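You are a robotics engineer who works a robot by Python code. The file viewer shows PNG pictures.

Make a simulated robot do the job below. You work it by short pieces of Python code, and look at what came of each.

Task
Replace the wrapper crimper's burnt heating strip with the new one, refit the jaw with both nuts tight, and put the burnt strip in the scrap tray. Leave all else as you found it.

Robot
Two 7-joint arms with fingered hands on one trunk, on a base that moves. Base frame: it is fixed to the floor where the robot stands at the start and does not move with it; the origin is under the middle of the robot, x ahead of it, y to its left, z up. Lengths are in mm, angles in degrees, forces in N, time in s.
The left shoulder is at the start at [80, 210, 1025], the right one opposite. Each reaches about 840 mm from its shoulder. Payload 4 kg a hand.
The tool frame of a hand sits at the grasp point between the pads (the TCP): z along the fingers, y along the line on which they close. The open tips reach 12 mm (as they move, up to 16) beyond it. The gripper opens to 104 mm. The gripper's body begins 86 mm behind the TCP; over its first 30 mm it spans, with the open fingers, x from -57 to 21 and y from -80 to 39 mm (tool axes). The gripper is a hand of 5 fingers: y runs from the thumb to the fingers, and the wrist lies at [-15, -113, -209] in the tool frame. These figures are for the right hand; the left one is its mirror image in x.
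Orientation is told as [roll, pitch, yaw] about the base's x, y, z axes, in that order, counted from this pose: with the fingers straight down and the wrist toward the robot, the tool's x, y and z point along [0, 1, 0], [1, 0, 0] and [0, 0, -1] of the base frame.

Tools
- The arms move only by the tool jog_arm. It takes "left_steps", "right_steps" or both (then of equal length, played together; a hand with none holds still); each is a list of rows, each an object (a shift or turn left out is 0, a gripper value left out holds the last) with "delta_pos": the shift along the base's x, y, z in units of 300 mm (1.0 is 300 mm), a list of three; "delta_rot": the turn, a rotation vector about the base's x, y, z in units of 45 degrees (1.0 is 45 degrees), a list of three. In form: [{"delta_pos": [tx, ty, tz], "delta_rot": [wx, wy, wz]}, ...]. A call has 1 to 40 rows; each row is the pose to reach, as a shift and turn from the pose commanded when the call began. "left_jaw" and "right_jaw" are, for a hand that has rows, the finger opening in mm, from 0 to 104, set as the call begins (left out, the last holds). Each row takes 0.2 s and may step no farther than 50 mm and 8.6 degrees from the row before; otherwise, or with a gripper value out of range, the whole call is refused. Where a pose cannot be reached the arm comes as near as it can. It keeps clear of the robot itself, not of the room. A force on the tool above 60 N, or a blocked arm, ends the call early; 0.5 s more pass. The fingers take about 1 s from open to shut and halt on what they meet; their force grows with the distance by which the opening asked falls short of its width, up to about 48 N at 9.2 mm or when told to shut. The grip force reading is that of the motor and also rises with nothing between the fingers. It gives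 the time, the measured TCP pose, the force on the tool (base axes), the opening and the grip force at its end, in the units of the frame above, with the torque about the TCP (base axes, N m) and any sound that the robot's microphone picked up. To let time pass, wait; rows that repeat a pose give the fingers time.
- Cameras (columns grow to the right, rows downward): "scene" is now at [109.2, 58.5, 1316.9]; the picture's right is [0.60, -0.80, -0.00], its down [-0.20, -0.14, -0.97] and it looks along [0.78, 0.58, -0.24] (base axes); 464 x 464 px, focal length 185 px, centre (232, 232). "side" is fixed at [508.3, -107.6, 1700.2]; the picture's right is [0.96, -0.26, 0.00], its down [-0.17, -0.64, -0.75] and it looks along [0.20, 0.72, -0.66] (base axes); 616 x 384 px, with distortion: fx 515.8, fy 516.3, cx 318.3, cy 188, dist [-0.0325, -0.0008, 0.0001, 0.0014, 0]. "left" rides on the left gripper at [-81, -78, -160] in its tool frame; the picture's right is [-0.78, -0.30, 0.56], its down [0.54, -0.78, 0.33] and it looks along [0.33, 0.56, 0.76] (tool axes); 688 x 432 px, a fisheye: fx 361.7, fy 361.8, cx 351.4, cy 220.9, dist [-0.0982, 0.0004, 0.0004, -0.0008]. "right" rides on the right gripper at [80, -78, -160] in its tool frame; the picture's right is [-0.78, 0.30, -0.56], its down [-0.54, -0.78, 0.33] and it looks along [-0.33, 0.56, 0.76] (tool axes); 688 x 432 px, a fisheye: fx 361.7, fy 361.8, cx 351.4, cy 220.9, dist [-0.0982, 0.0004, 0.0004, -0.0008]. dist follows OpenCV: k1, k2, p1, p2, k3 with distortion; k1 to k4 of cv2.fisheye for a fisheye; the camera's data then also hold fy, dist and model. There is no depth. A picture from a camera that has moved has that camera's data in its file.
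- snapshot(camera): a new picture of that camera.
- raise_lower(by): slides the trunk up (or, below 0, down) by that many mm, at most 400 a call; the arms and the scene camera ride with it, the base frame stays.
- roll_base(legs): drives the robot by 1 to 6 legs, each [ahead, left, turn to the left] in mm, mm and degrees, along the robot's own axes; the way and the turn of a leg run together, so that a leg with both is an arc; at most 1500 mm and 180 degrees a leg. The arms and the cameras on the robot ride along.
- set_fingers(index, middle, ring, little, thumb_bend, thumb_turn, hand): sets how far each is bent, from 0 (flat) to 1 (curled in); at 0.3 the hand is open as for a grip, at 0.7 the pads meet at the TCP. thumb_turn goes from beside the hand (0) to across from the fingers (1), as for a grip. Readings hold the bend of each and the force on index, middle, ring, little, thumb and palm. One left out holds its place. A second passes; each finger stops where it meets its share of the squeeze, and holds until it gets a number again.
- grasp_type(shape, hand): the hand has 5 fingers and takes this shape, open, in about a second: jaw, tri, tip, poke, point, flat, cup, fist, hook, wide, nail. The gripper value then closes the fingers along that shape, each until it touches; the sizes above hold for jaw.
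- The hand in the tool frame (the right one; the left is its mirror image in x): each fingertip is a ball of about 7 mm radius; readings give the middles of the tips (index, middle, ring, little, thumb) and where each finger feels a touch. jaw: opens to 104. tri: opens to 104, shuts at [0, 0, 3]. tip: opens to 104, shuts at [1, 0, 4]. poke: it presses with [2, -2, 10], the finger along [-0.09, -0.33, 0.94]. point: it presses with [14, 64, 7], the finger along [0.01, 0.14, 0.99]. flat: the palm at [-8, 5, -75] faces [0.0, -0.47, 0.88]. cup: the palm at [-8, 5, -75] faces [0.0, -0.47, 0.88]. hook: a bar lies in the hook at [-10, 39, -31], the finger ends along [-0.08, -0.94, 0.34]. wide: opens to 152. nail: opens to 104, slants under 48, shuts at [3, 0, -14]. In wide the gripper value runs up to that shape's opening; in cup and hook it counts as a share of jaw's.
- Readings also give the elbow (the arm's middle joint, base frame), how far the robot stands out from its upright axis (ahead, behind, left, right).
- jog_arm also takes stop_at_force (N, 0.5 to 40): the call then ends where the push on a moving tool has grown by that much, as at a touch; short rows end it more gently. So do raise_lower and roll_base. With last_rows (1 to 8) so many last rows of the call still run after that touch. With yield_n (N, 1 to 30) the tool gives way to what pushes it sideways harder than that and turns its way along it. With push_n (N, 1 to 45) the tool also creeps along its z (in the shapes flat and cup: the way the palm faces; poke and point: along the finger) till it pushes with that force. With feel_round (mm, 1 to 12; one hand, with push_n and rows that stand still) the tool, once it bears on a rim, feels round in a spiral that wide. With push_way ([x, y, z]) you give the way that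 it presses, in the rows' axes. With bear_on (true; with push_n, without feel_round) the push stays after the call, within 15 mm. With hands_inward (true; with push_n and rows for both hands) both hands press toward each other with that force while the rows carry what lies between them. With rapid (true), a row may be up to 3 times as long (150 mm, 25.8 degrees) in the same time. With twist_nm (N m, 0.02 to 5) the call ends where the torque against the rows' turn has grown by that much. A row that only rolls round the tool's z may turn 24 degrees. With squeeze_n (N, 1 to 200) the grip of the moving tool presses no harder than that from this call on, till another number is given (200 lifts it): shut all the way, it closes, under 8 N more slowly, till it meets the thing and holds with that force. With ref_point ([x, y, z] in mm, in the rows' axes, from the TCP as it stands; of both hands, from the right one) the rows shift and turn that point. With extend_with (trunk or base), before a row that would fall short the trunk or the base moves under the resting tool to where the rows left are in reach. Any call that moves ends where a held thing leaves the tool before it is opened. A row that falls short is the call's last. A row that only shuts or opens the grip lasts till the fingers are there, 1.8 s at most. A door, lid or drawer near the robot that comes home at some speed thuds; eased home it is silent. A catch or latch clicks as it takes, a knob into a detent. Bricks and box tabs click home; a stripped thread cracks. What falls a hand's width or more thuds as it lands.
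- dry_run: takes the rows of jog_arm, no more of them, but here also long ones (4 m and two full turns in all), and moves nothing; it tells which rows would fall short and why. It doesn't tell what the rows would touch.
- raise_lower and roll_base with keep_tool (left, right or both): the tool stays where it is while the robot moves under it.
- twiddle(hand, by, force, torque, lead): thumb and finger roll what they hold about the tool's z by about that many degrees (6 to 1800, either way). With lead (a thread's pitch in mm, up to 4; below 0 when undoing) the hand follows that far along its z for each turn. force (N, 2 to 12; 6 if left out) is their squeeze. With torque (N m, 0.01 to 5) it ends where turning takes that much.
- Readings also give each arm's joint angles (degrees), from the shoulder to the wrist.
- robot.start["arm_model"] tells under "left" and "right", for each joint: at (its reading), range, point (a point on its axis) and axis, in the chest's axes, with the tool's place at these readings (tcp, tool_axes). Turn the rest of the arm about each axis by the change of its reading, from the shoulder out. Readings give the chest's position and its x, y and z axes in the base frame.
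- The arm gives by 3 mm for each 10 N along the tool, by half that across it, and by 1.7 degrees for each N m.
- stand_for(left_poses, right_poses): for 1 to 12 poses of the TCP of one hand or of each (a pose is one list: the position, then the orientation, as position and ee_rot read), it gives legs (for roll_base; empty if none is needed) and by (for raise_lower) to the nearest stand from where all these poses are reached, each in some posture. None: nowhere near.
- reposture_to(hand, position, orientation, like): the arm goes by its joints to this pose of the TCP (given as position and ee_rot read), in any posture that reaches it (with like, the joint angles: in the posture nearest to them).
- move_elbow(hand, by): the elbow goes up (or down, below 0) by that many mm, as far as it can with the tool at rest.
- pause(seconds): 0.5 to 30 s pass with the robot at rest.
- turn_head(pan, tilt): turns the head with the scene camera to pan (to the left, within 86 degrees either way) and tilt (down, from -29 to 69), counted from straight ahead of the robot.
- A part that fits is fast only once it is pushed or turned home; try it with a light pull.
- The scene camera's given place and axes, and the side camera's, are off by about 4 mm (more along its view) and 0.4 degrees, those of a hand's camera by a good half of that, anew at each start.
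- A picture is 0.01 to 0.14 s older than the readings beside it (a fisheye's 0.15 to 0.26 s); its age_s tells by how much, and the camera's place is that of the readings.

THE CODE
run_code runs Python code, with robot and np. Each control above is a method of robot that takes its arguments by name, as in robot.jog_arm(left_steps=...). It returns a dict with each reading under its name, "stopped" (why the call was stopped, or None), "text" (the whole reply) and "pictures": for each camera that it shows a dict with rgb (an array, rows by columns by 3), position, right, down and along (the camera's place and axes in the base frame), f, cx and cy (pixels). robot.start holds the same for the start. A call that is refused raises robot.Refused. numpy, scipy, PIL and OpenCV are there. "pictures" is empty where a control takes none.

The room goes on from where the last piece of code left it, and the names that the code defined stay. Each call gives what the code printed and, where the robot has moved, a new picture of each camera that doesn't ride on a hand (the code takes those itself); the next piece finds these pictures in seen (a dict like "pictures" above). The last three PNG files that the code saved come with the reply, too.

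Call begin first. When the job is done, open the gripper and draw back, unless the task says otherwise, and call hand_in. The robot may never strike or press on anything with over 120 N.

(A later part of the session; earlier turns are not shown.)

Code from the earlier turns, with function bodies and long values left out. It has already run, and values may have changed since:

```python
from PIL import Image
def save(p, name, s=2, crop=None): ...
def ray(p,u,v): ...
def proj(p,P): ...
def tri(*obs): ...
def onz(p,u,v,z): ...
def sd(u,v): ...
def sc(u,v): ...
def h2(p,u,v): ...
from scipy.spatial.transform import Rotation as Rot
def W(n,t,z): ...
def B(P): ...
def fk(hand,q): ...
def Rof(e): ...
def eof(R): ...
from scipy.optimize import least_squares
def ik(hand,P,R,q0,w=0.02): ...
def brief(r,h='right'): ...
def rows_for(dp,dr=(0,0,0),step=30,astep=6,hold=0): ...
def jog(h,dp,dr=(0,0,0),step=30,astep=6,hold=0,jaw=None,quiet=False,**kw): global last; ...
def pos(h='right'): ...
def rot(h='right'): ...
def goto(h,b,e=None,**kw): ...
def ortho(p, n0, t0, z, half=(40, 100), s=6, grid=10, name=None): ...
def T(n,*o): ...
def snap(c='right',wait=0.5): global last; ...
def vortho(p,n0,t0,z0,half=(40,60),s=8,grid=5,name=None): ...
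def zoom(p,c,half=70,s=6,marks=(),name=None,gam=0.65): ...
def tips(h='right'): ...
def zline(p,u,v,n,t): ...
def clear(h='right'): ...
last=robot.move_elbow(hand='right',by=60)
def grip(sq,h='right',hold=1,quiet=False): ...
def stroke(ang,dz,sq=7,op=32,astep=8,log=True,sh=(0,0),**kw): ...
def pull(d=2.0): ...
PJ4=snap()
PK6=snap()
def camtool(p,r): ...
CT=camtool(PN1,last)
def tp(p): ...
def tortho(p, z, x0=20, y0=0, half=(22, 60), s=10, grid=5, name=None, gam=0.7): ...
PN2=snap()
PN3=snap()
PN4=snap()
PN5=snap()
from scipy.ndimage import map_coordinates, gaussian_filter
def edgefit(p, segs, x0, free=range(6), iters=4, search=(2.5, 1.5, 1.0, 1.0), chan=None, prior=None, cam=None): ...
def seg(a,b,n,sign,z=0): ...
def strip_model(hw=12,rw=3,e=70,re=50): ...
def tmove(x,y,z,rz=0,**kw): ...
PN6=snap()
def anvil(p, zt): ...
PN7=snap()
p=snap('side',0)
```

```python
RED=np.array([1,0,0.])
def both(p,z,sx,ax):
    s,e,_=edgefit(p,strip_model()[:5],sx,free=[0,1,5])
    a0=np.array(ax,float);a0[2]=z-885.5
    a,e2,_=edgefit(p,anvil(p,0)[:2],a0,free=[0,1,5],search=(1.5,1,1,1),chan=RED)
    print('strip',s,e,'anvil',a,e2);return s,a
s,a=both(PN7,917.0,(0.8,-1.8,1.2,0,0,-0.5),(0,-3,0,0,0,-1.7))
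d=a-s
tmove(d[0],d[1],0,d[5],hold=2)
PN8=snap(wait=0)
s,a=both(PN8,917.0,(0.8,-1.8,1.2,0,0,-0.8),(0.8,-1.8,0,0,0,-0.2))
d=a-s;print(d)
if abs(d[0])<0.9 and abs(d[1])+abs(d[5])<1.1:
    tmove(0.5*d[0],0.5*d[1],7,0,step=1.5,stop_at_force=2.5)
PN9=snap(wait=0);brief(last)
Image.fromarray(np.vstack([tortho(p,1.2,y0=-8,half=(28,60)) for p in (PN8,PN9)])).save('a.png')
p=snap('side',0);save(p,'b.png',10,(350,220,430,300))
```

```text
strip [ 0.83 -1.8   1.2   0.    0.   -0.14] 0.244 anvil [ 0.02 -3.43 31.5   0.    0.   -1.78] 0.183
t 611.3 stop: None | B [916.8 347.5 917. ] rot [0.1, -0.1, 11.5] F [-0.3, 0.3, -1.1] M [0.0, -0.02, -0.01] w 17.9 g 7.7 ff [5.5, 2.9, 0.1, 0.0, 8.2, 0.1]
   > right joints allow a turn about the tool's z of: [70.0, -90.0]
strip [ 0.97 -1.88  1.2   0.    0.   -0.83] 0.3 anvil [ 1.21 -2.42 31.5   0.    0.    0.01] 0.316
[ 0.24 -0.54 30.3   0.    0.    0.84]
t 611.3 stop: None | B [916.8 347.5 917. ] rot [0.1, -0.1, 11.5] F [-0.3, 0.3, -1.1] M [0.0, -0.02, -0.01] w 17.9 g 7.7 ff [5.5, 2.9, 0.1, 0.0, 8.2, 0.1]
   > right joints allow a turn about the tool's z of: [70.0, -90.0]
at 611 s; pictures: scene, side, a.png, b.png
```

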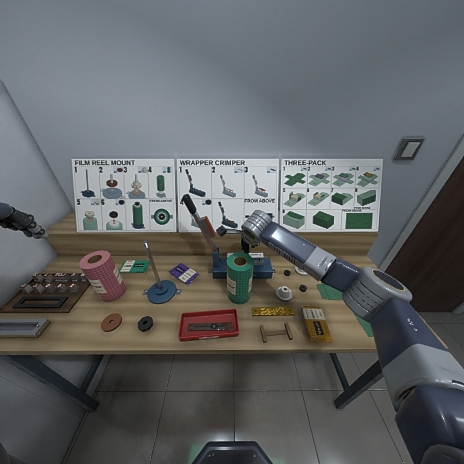

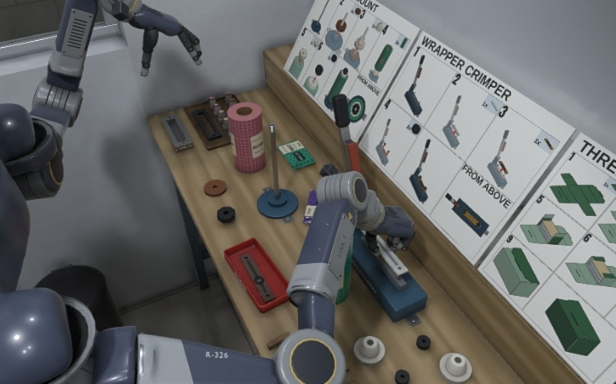

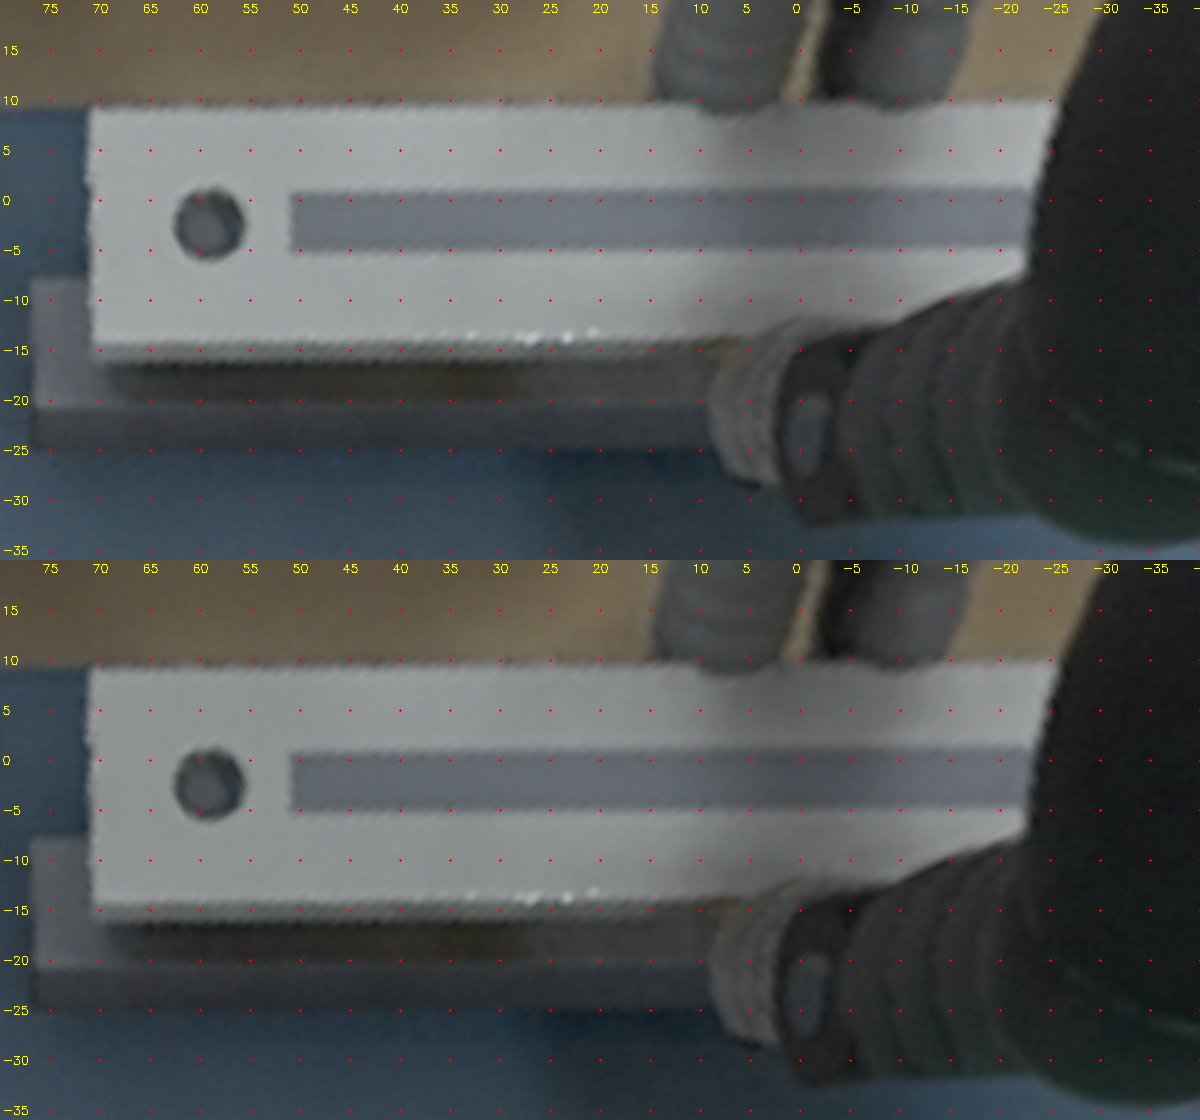

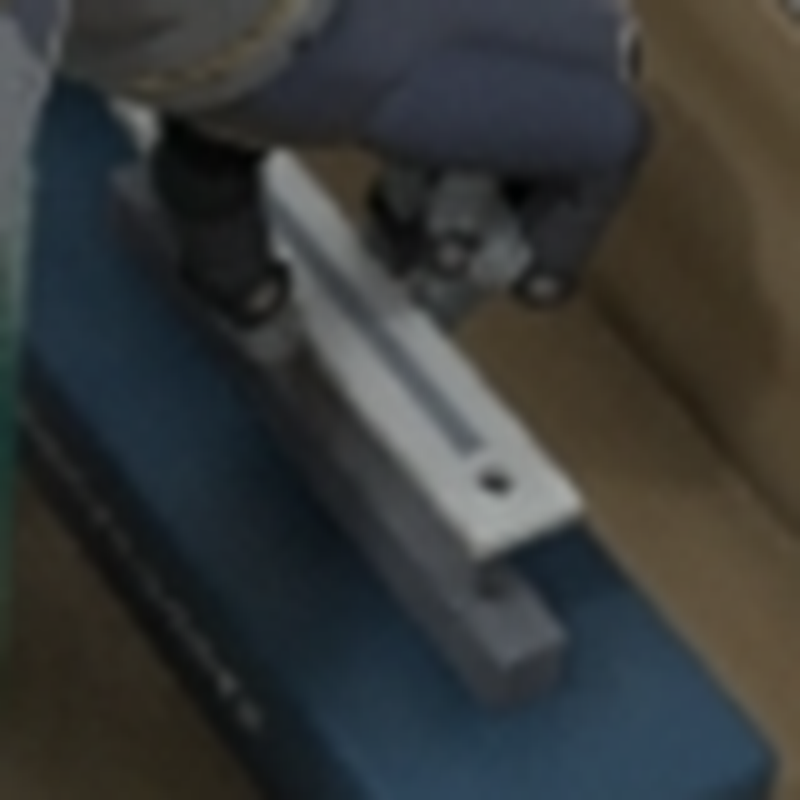

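```python
tmove(0.1,-0.1,0,0.45,quiet=True)
tmove(0,0,8,0,step=1.3,stop_at_force=2.5)
PN9=snap();brief(last)
tortho(PN9,1.2,y0=-8,half=(28,60),name='a.png');
p=snap('side',0);save(p,'b.png',10,(350,220,430,300))
```

```text
t 613.4 stop: stopped in row 6 (right hand): the force on the tool changed by as much as was asked; the commanded pose now lies on the row's line, as far along as the tool got | B [917.1 345.2 912.5] rot [0.1, -0.1, 11.5] F [1.5, 1.2, -0.4] M [-0.01, 0.0, -0.02] w 17.8 g 8.6 ff [5.2, 3.3, 0.0, 0.1, 7.9, 0.0]
   > right joints allow a turn about the tool's z of: [70.0, -90.0]
   > stopped in row 6 (right hand): the force on the tool changed by as much as was asked; the commanded pose now lies on the row's line, as far along as the tool got
t 613.9 stop: None | B [915.6 345.5 913.2] rot [0.1, -0.1, 11.5] F [1.6, 1.8, -0.3] M [0.0, -0.02, 0.0] w 17.9 g 7.3 ff [5.6, 3.1, 0.0, 0.2, 8.1, 0.0]
at 614 s; pictures: scene, side, a.png, b.png
```

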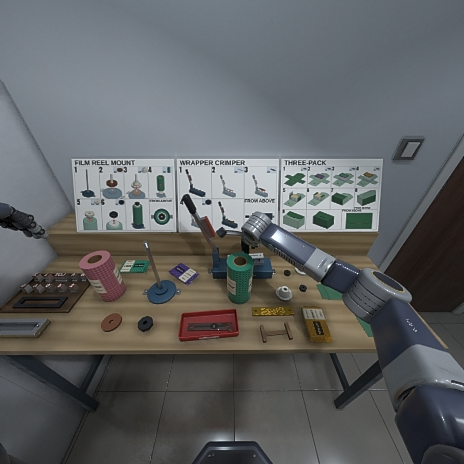

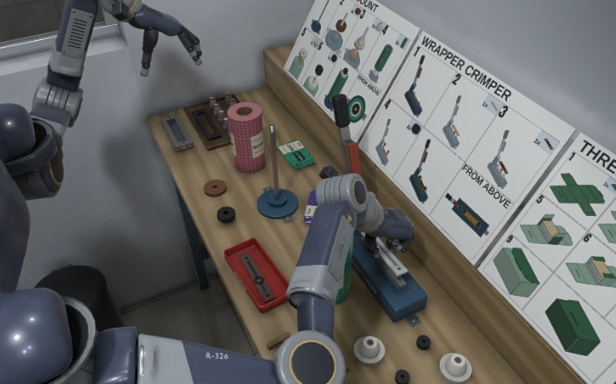

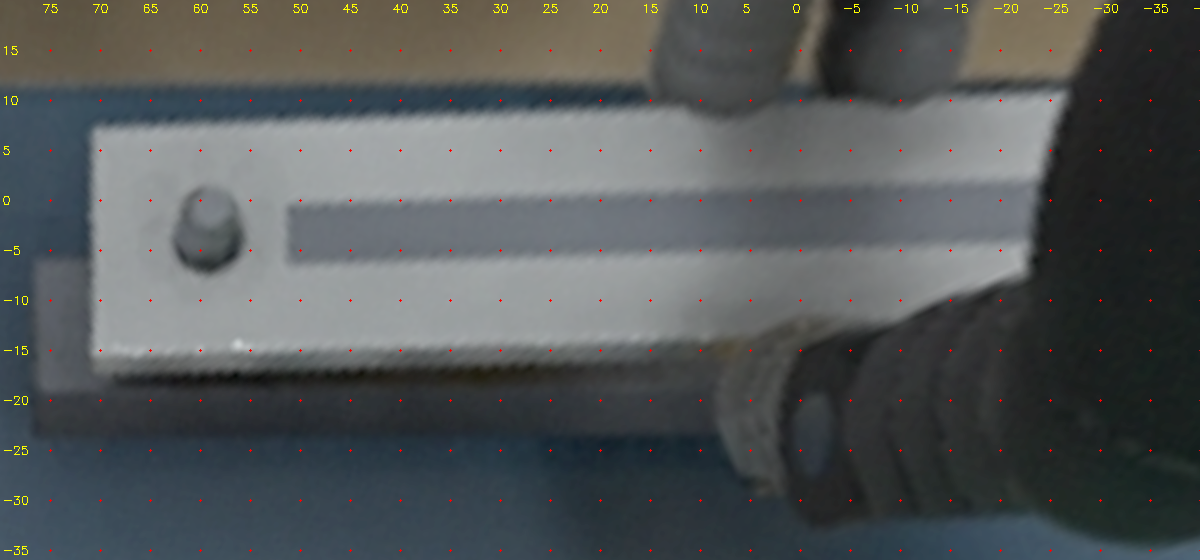

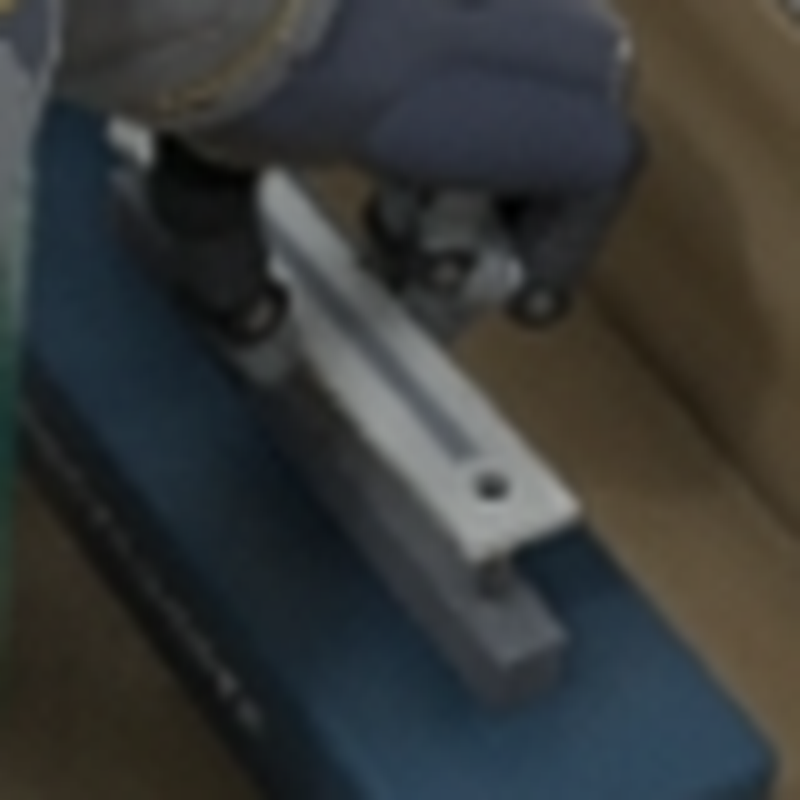

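```python
jog('right',W(0.7,1.3,0),step=0.5,hold=3)
jog('right',(0,0,-2.5),step=0.8,hold=3)
PN10=snap();brief(last)
tortho(PN10,1.2,y0=-8,half=(28,60),name='a.png');
p=snap('side',0);save(p,'b.png',10,(350,220,430,300))
```

```text
t 615.2 stop: None | B [918.  346.7 913.7] rot [0.1, -0.1, 11.5] F [0.8, 0.2, -0.7] M [0.02, 0.01, -0.03] w 17.9 g 8.0 ff [5.0, 3.5, 0.0, 0.0, 8.2, 0.0]
   > right joints allow a turn about the tool's z of: [70.0, -90.0]
t 616.7 stop: None | B [918.  348.3 910.4] rot [0.1, -0.1, 11.5] F [-0.1, 0.4, 0.2] M [0.01, -0.03, -0.03] w 17.8 g 7.9 ff [5.3, 3.3, 0.1, 0.1, 8.3, 0.0]
   > right joints allow a turn about the tool's z of: [70.0, -90.0]
t 617.2 stop: None | B [918.  348.3 910.4] rot [0.1, -0.1, 11.5] F [-0.8, 0.3, -0.8] M [0.03, 0.01, -0.03] w 17.8 g 7.7 ff [5.3, 3.3, 0.0, 0.0, 8.3, 0.0]
at 617 s; pictures: scene, side, a.png, b.png
```

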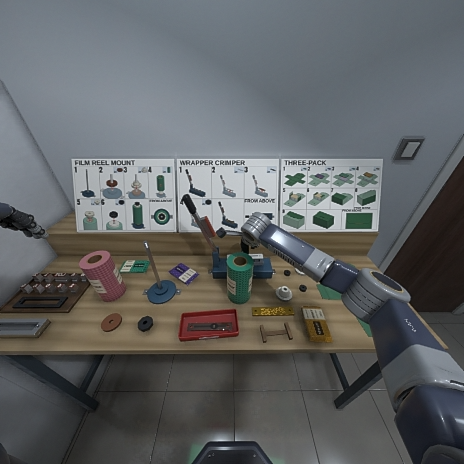

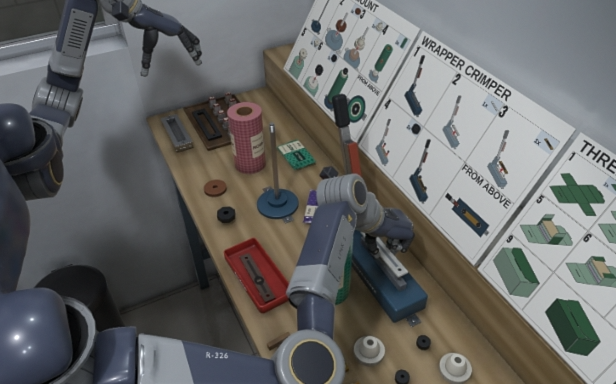

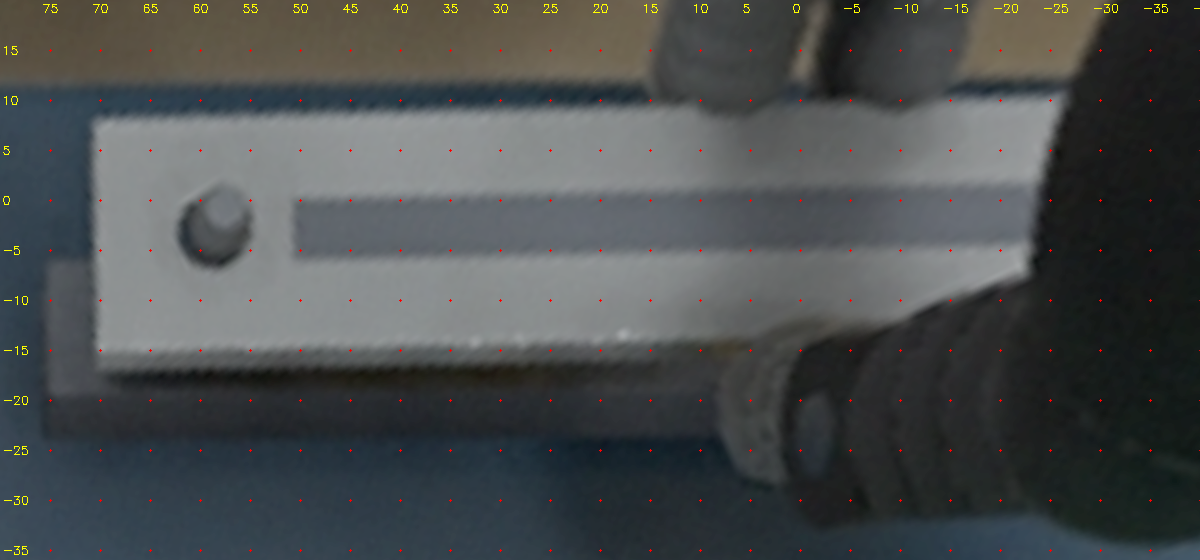

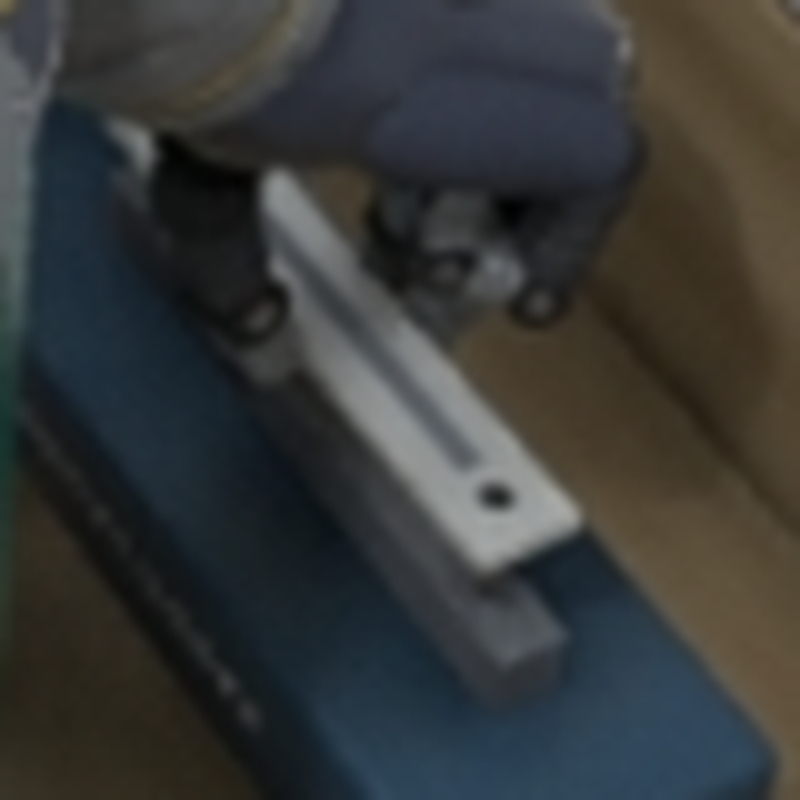

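```python
jog('right',W(0,-0.4,-9),step=1.5,stop_at_force=3)
PN11=snap();brief(last)
tortho(PN11,1.2,y0=-8,half=(28,60),name='a.png');
p=snap('side',0);save(p,'b.png',10,(350,220,430,300))
```

```text
t 619.2 stop: stopped in row 7 (right hand): the force on the tool changed by as much as was asked; the commanded pose now lies on the row's line, as far along as the tool got | B [918.  347.1 905.2] rot [0.1, -0.1, 11.5] F [0.7, -0.2, 0.5] M [0.0, 0.01, -0.01] w 17.8 g 8.2 ff [5.6, 3.3, 0.0, 0.1, 8.1, 0.1]
   > right joints allow a turn about the tool's z of: [70.0, -90.0]
   > stopped in row 7 (right hand): the force on the tool changed by as much as was asked; the commanded pose now lies on the row's line, as far along as the tool got
t 619.7 stop: None | B [918.1 347.2 905.2] rot [0.1, -0.1, 11.5] F [0.2, 0.2, 0.6] M [0.02, -0.02, -0.02] w 17.8 g 7.8 ff [5.6, 3.2, 0.1, 0.0, 8.3, 0.1]
at 620 s; pictures: scene, side, a.png, b.png
```

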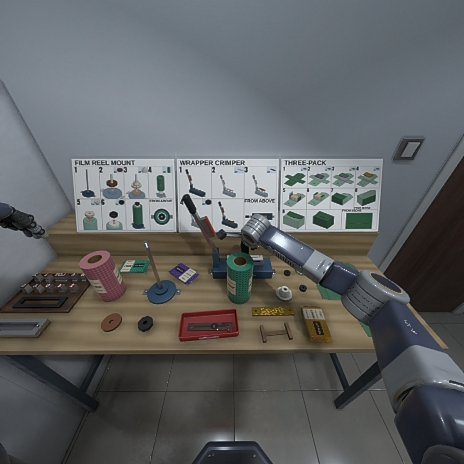

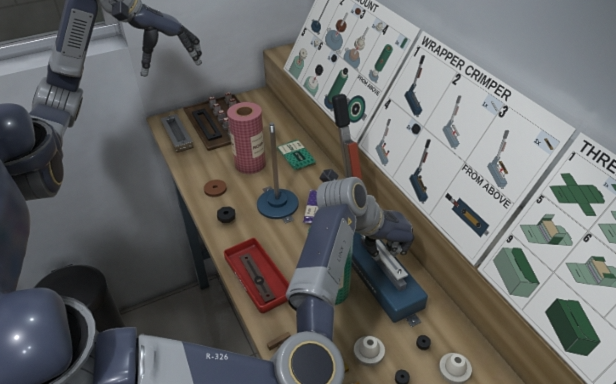

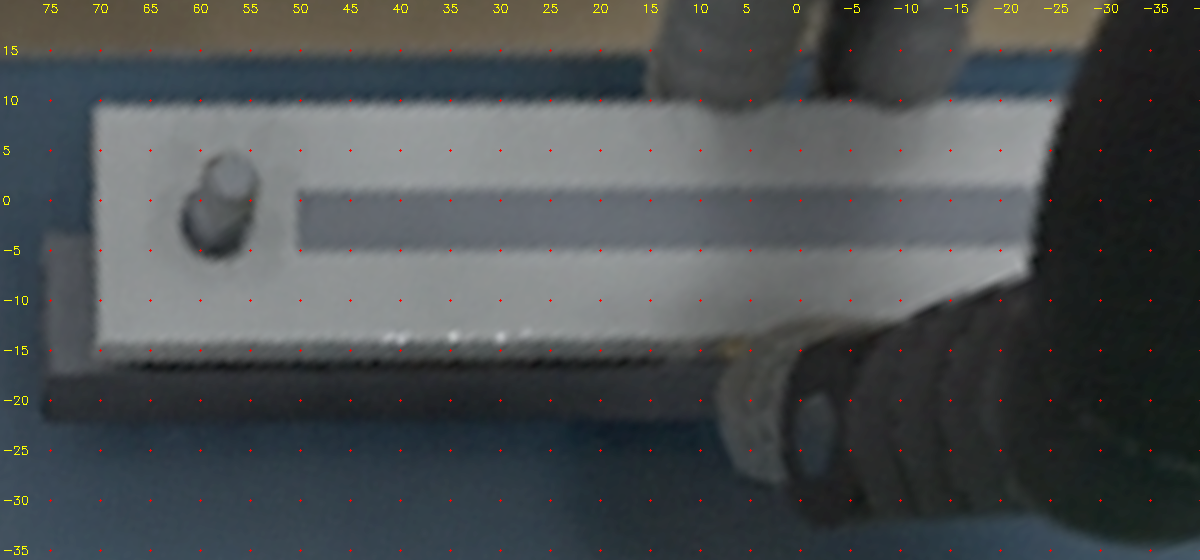

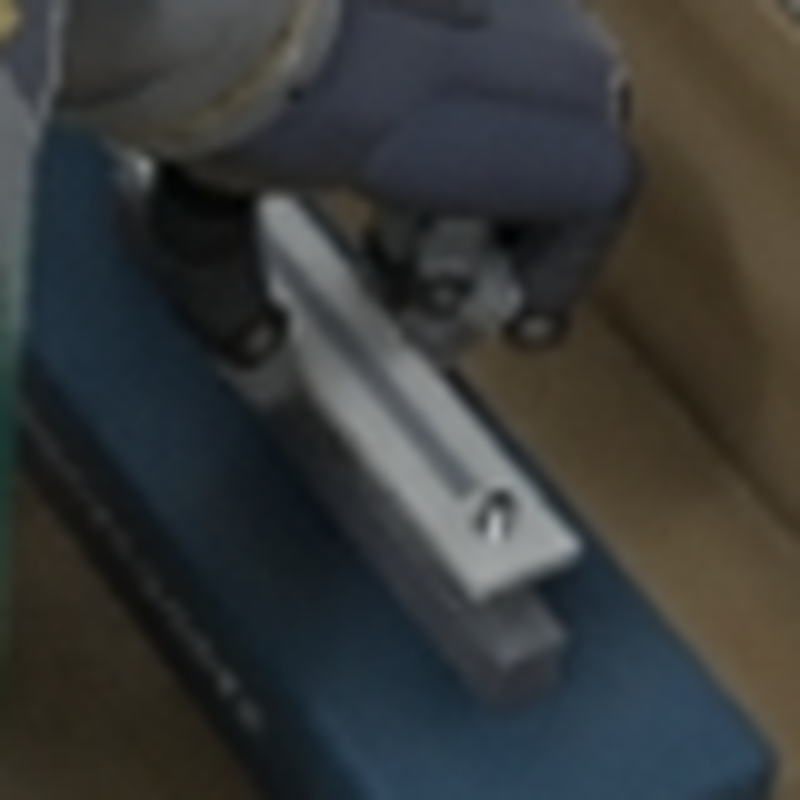

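```python
jog('right',W(-0.3,-0.4,-17),step=1.5,stop_at_force=4)
PN12=snap();brief(last)
tortho(PN12,1.2,y0=-8,half=(28,60),name='a.png');
if pos()[2]<893:
    jog('right',(0,0,0),jaw=38,hold=4)
    jog('right',(0,0,50),step=12)
    goto('right',(916,270,960),(0,0,0))
    PN13=snap();save(PN13,'b.png',2)
    goto('right',(780,220,950),(0,0,0))
    PN14=snap()
    Image.fromarray(np.vstack([ortho(PN13,916,347,888,half=(25,85),s=7,grid=5),vortho(PN14,904,300,885,half=(30,85),s=7)])).save('c.png')
```

```text
t 620.9 stop: stopped in row 3 (right hand): the force on the tool changed by as much as was asked; the commanded pose now lies on the row's line, as far along as the tool got | B [918.4 347.1 905.2] rot [0.1, -0.1, 11.5] F [1.7, 0.8, 0.5] M [-0.02, -0.01, -0.05] w 16.4 g 8.2 ff [6.0, 2.7, 0.0, 0.0, 7.3, 0.0]
   > right joints allow a turn about the tool's z of: [70.0, -90.0]
   > stopped in row 3 (right hand): the force on the tool changed by as much as was asked; the commanded pose now lies on the row's line, as far along as the tool got
t 621.4 stop: None | B [918.5 347.2 905.2] rot [0.1, -0.1, 11.5] F [1.9, 1.0, 1.0] M [0.02, -0.01, -0.04] w 16.4 g 7.6 ff [6.0, 2.7, 0.1, 0.0, 7.3, 0.0]
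at 621 s; pictures: scene, side, a.png
```

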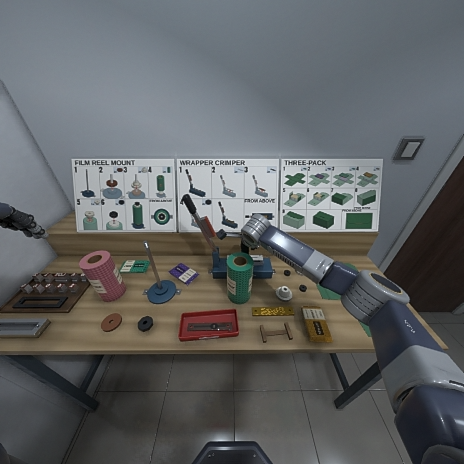

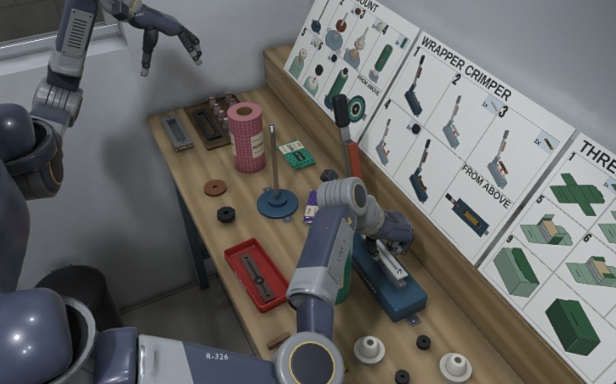

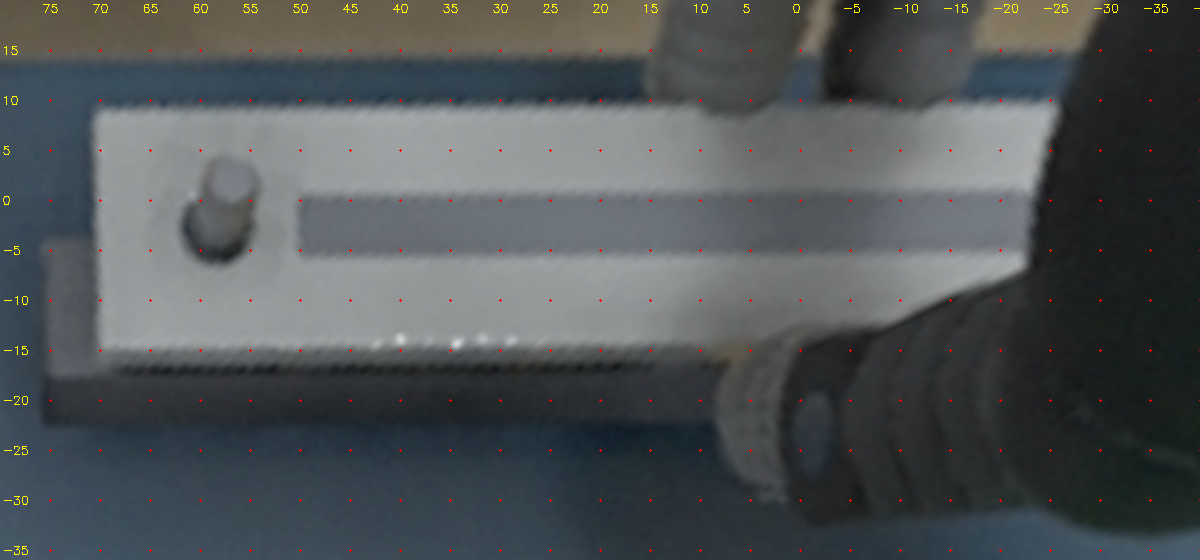

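```python
jog('right',W(1.0,0.2,0.5),step=0.5,hold=4)
PN12=snap();tortho(PN12,1.2,y0=-8,half=(28,60),name='a.png');
jog('right',W(0,0,-6),step=1,stop_at_force=4)
PN12=snap();brief(last)
tortho(PN12,1.2,y0=-8,half=(28,60),name='b.png');
p=snap('side',0);save(p,'c.png',10,(350,220,430,300))
```

```text
t 622.9 stop: None | B [918.9 346.6 904.9] rot [0.1, -0.1, 11.5] F [1.0, 0.0, -1.8] M [0.0, 0.05, 0.0] w 16.5 g 8.0 ff [5.2, 2.3, 0.0, 0.1, 7.6, 0.0]
   > right joints allow a turn about the tool's z of: [70.0, -90.0]
t 624.8 stop: None | B [918.2 347.2 898.4] rot [0.1, -0.1, 11.5] F [0.0, 0.3, -0.3] M [0.01, 0.02, 0.01] w 16.4 g 7.7 ff [5.5, 2.6, 0.1, 0.1, 8.0, 0.0]
   > right joints allow a turn about the tool's z of: [70.0, -90.0]
t 625.3 stop: None | B [918.2 347.2 898.4] rot [0.1, -0.1, 11.5] F [-0.1, 0.5, -0.1] M [-0.02, 0.03, -0.05] w 16.4 g 7.2 ff [5.6, 2.5, 0.1, 0.0, 8.1, 0.0]
at 625 s; pictures: scene, side, a.png, b.png, c.png
```

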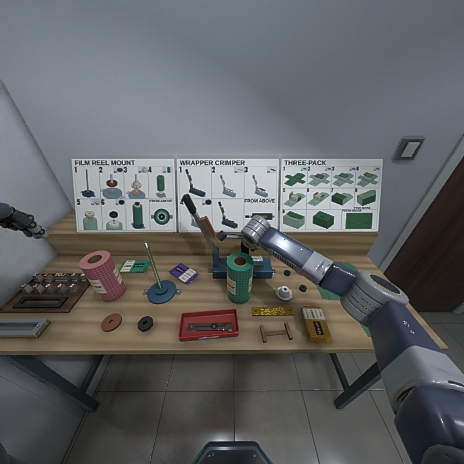

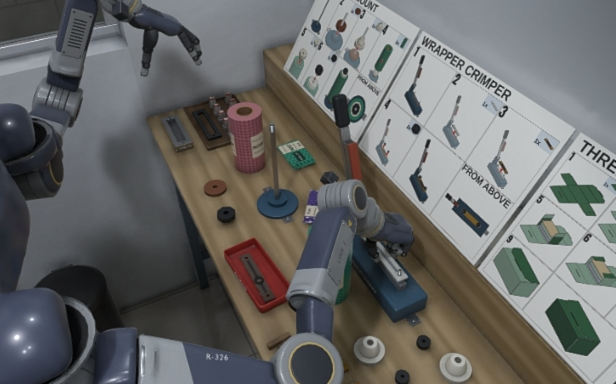

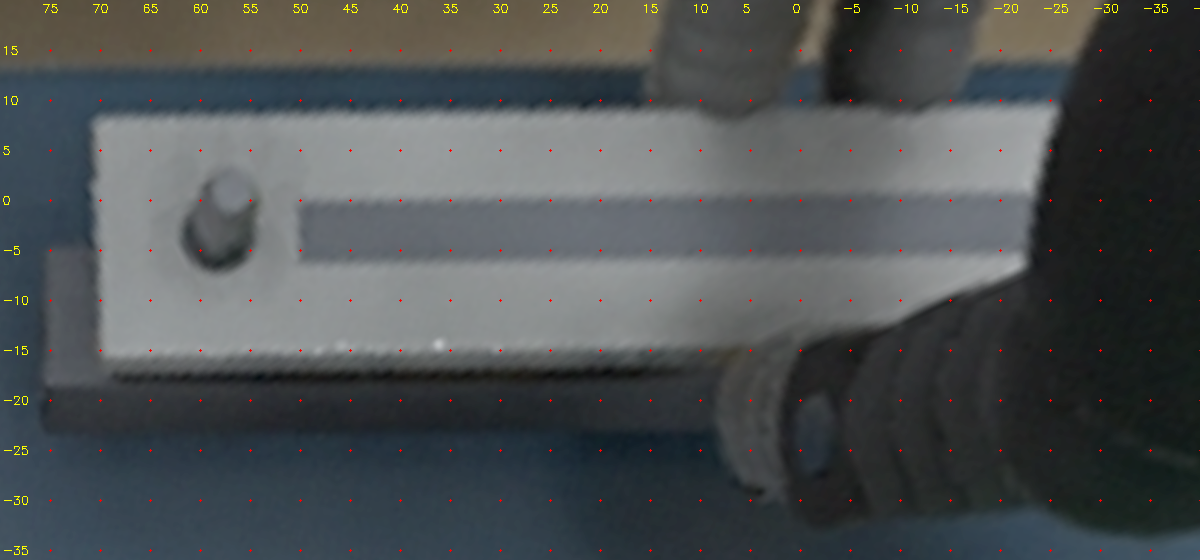

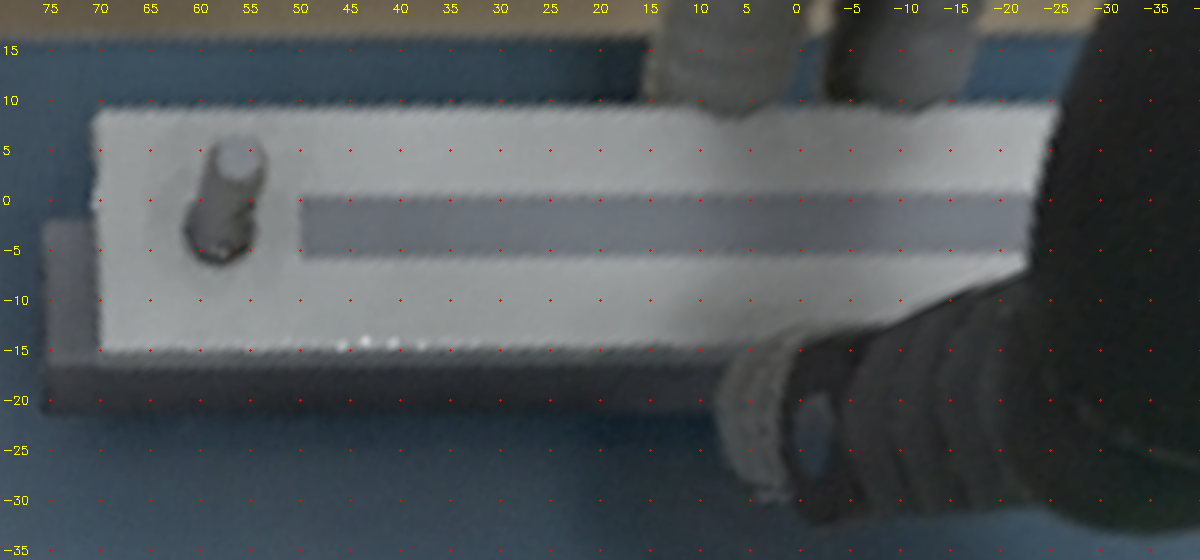

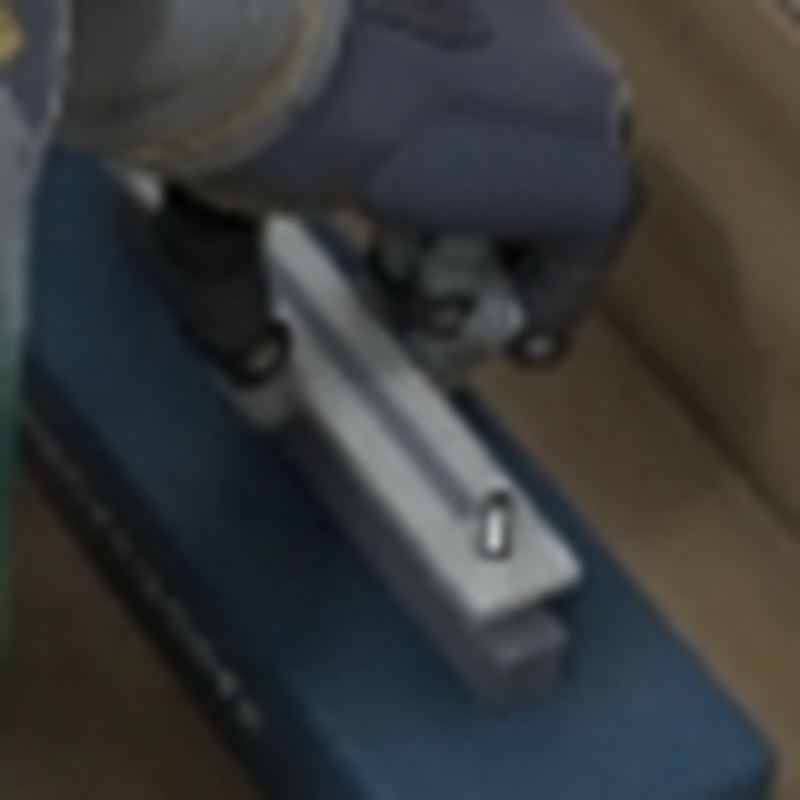

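```python
jog('right',W(0,0,-12),step=1.2,stop_at_force=3)
PN12=snap();brief(last)
tortho(PN12,1.2,y0=-8,half=(28,60),name='a.png');
if pos()[2]<893:
    jog('right',(0,0,0),jaw=38,hold=4)
    jog('right',(0,0,50),step=12)
    goto('right',(916,270,960),(0,0,0))
    PN13=snap();save(PN13,'b.png',2)
    goto('right',(780,220,950),(0,0,0))
    PN14=snap()
    Image.fromarray(np.vstack([ortho(PN13,916,347,888,half=(25,85),s=7,grid=5),vortho(PN14,904,300,885,half=(30,85),s=7)])).save('c.png')
```

```text
t 628.0 stop: stopped in row 10 (right hand): the force on the tool changed by as much as was asked; the commanded pose now lies on the row's line, as far along as the tool got | B [918.3 346.3 888.9] rot [0.1, -0.1, 11.5] F [0.9, 0.1, 0.4] M [0.03, -0.02, 0.0] w 16.4 g 8.5 ff [5.8, 2.7, 0.1, 0.1, 8.2, 0.0]
   > right joints allow a turn about the tool's z of: [70.0, -90.0]
   > stopped in row 10 (right hand): the force on the tool changed by as much as was asked; the commanded pose now lies on the row's line, as far along as the tool got
t 628.5 stop: None | B [918.3 346.3 888.9] rot [0.1, -0.1, 11.5] F [-0.5, -0.2, 0.2] M [0.04, 0.01, 0.0] w 16.4 g 7.6 ff [5.8, 2.7, 0.0, 0.0, 8.3, 0.0]
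t 630.7 stop: None | B [919.  346.8 887.9] rot [0.1, -0.1, 11.5] F [0.2, -0.3, -0.7] M [0.0, -0.02, 0.04] w 39.3 g 0.0 ff [0.0, 0.1, 0.0, 0.0, 0.1, 0.1]
   > right joints allow a turn about the tool's z of: [70.0, -90.0]
t 632.1 stop: None | B [918.2 348.2 938.5] rot [0.1, -0.1, 11.5] F [-0.5, -0.2, 0.6] M [-0.01, -0.01, 0.0] w 39.3 g 0.1 ff [0.0, 0.0, 0.1, 0.0, 0.0, 0.0]
   > right joints allow a turn about the tool's z of: [70.0, -90.0]
t 633.2 stop: None | B [916.6 269.2 960.8] rot [0.1, -0.1, 11.5] F [-0.2, -1.2, 0.2] M [0.0, 0.0, 0.0] w 39.3 g 0.0 ff [0.0, 0.0, 0.0, 0.1, 0.0, 0.0]
   > right joints allow a turn about the tool's z of: [90.0, -90.0]
t 635.3 stop: None | B [778.7 219.9 949.1] rot [0.0, 0.2, 12.0] F [-0.3, 1.0, 0.0] M [0.0, 0.02, -0.02] w 39.4 g 0.1 ff [0.0, 0.0, 0.0, 0.1, 0.0, 0.1]
   > right joints allow a turn about the tool's z of: [140.0, -190.0]
at 636 s; pictures: scene, side, a.png, b.png, c.png
```

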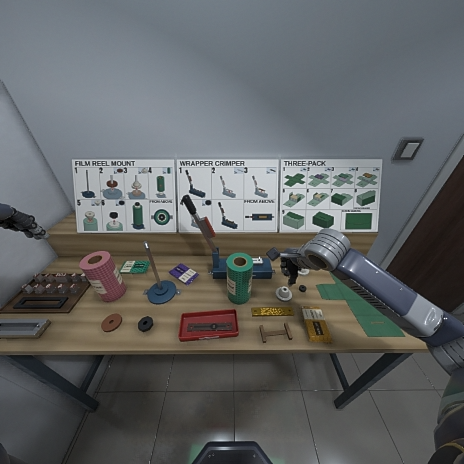

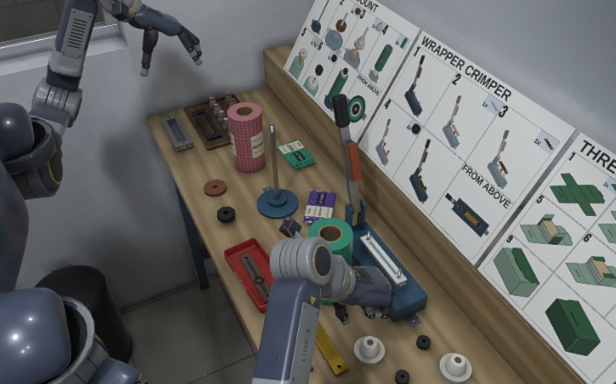

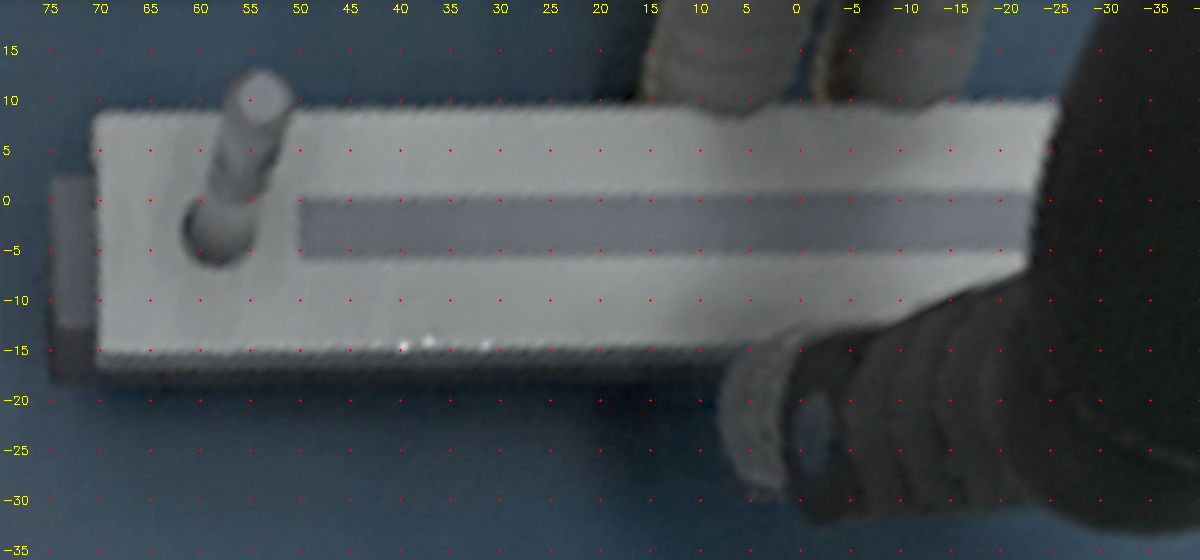

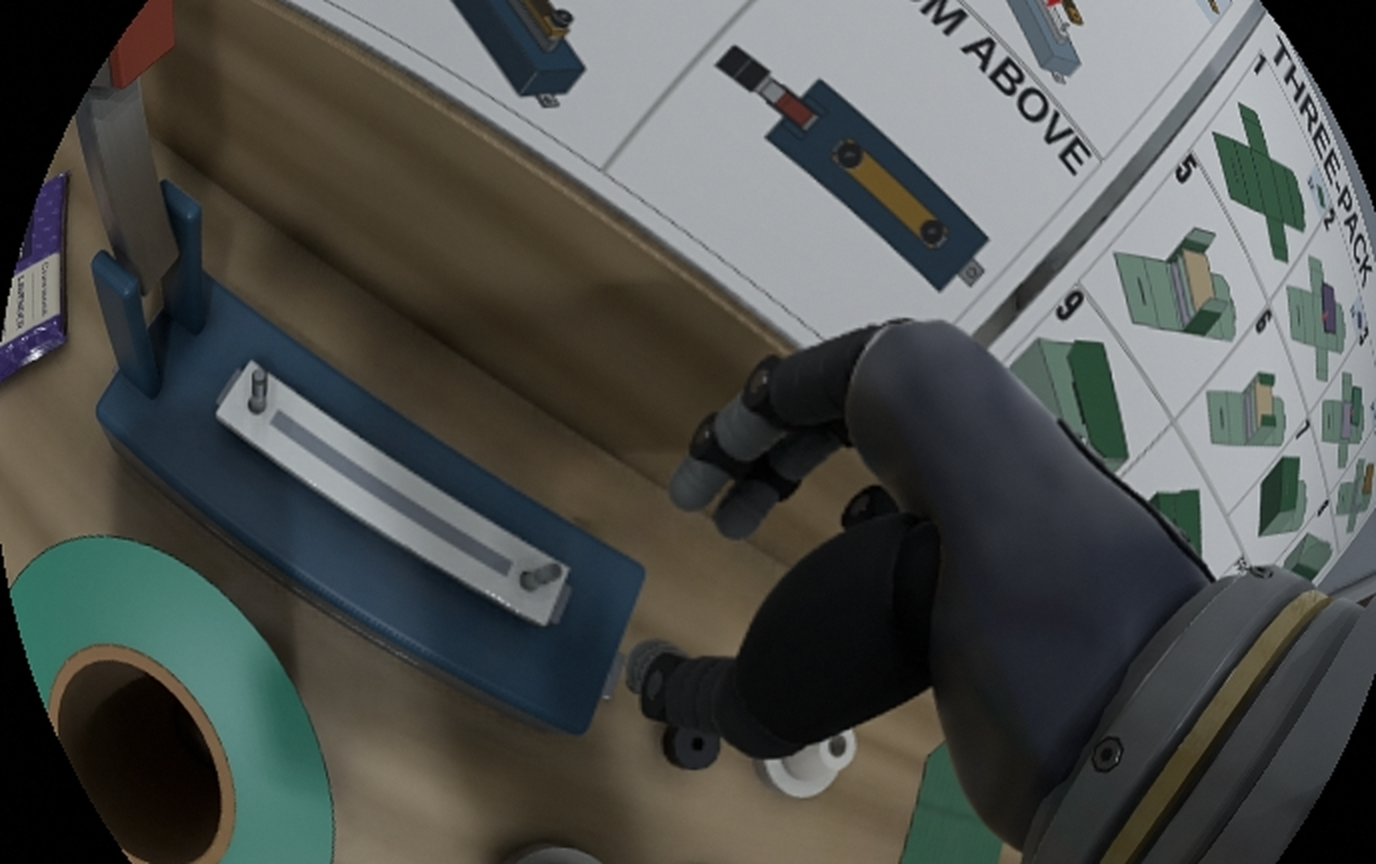

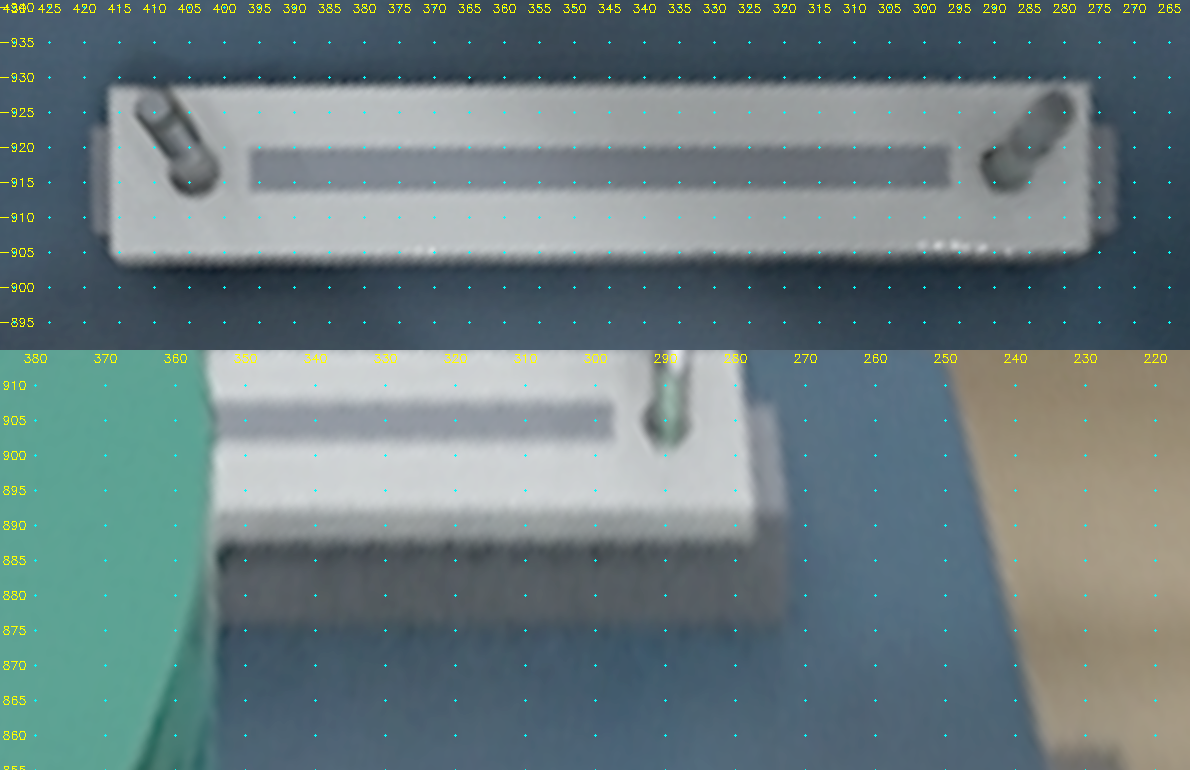

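```python
goto('right',(735,250,890),(0,0,0),jaw=42)
goto('right',(734,262.5,850),(0,0,0),step=12,hold=2)
PJ10=snap();brief(last)
goto('right',(734,262.5,834),(0,0,0),step=3,stop_at_force=2.5)
PJ11=snap();brief(last)
Image.fromarray(np.vstack([tortho(PJ4,0.0),tortho(PJ10,18.5),tortho(PJ11,2.5)])).save('a.png')
```

```text
t 636.9 stop: None | B [734.6 249.5 890.5] rot [-0.1, 0.1, 12.0] F [0.6, -0.4, 0.2] M [-0.01, 0.02, -0.03] w 42.3 g 0.0 ff [0.0, 0.1, 0.0, 0.0, 0.0, 0.1]
   > right joints allow a turn about the tool's z of: [110.0, -220.0]
t 638.4 stop: None | B [735.5 263.  848.1] rot [-0.1, -0.1, 11.9] F [-0.3, -0.2, 0.3] M [-0.02, 0.0, 0.01] w 42.3 g 0.0 ff [0.0, 0.1, 0.1, 0.1, 0.0, 0.0]
   > right joints allow a turn about the tool's z of: [110.0, -220.0]
t 638.9 stop: None | B [735.5 263.  848.2] rot [-0.1, -0.1, 11.9] F [0.4, -0.8, -1.0] M [0.01, 0.05, -0.05] w 42.3 g 0.1 ff [0.0, 0.0, 0.0, 0.1, 0.1, 0.0]
t 640.2 stop: None | B [735.7 263.3 835.3] rot [0.4, -0.2, 12.1] F [0.5, 1.1, -0.2] M [-0.01, -0.01, 0.01] w 42.3 g 0.0 ff [0.0, 0.0, 0.0, 0.1, 0.0, 0.0]
   > right joints allow a turn about the tool's z of: [50.0, -220.0]
t 640.7 stop: None | B [735.7 263.2 835.4] rot [0.4, -0.2, 12.1] F [0.5, 0.3, 0.1] M [-0.02, 0.0, -0.02] w 42.3 g 0.1 ff [0.0, 0.0, 0.1, 0.1, 0.0, 0.0]
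at 641 s; pictures: scene, side, a.png
```

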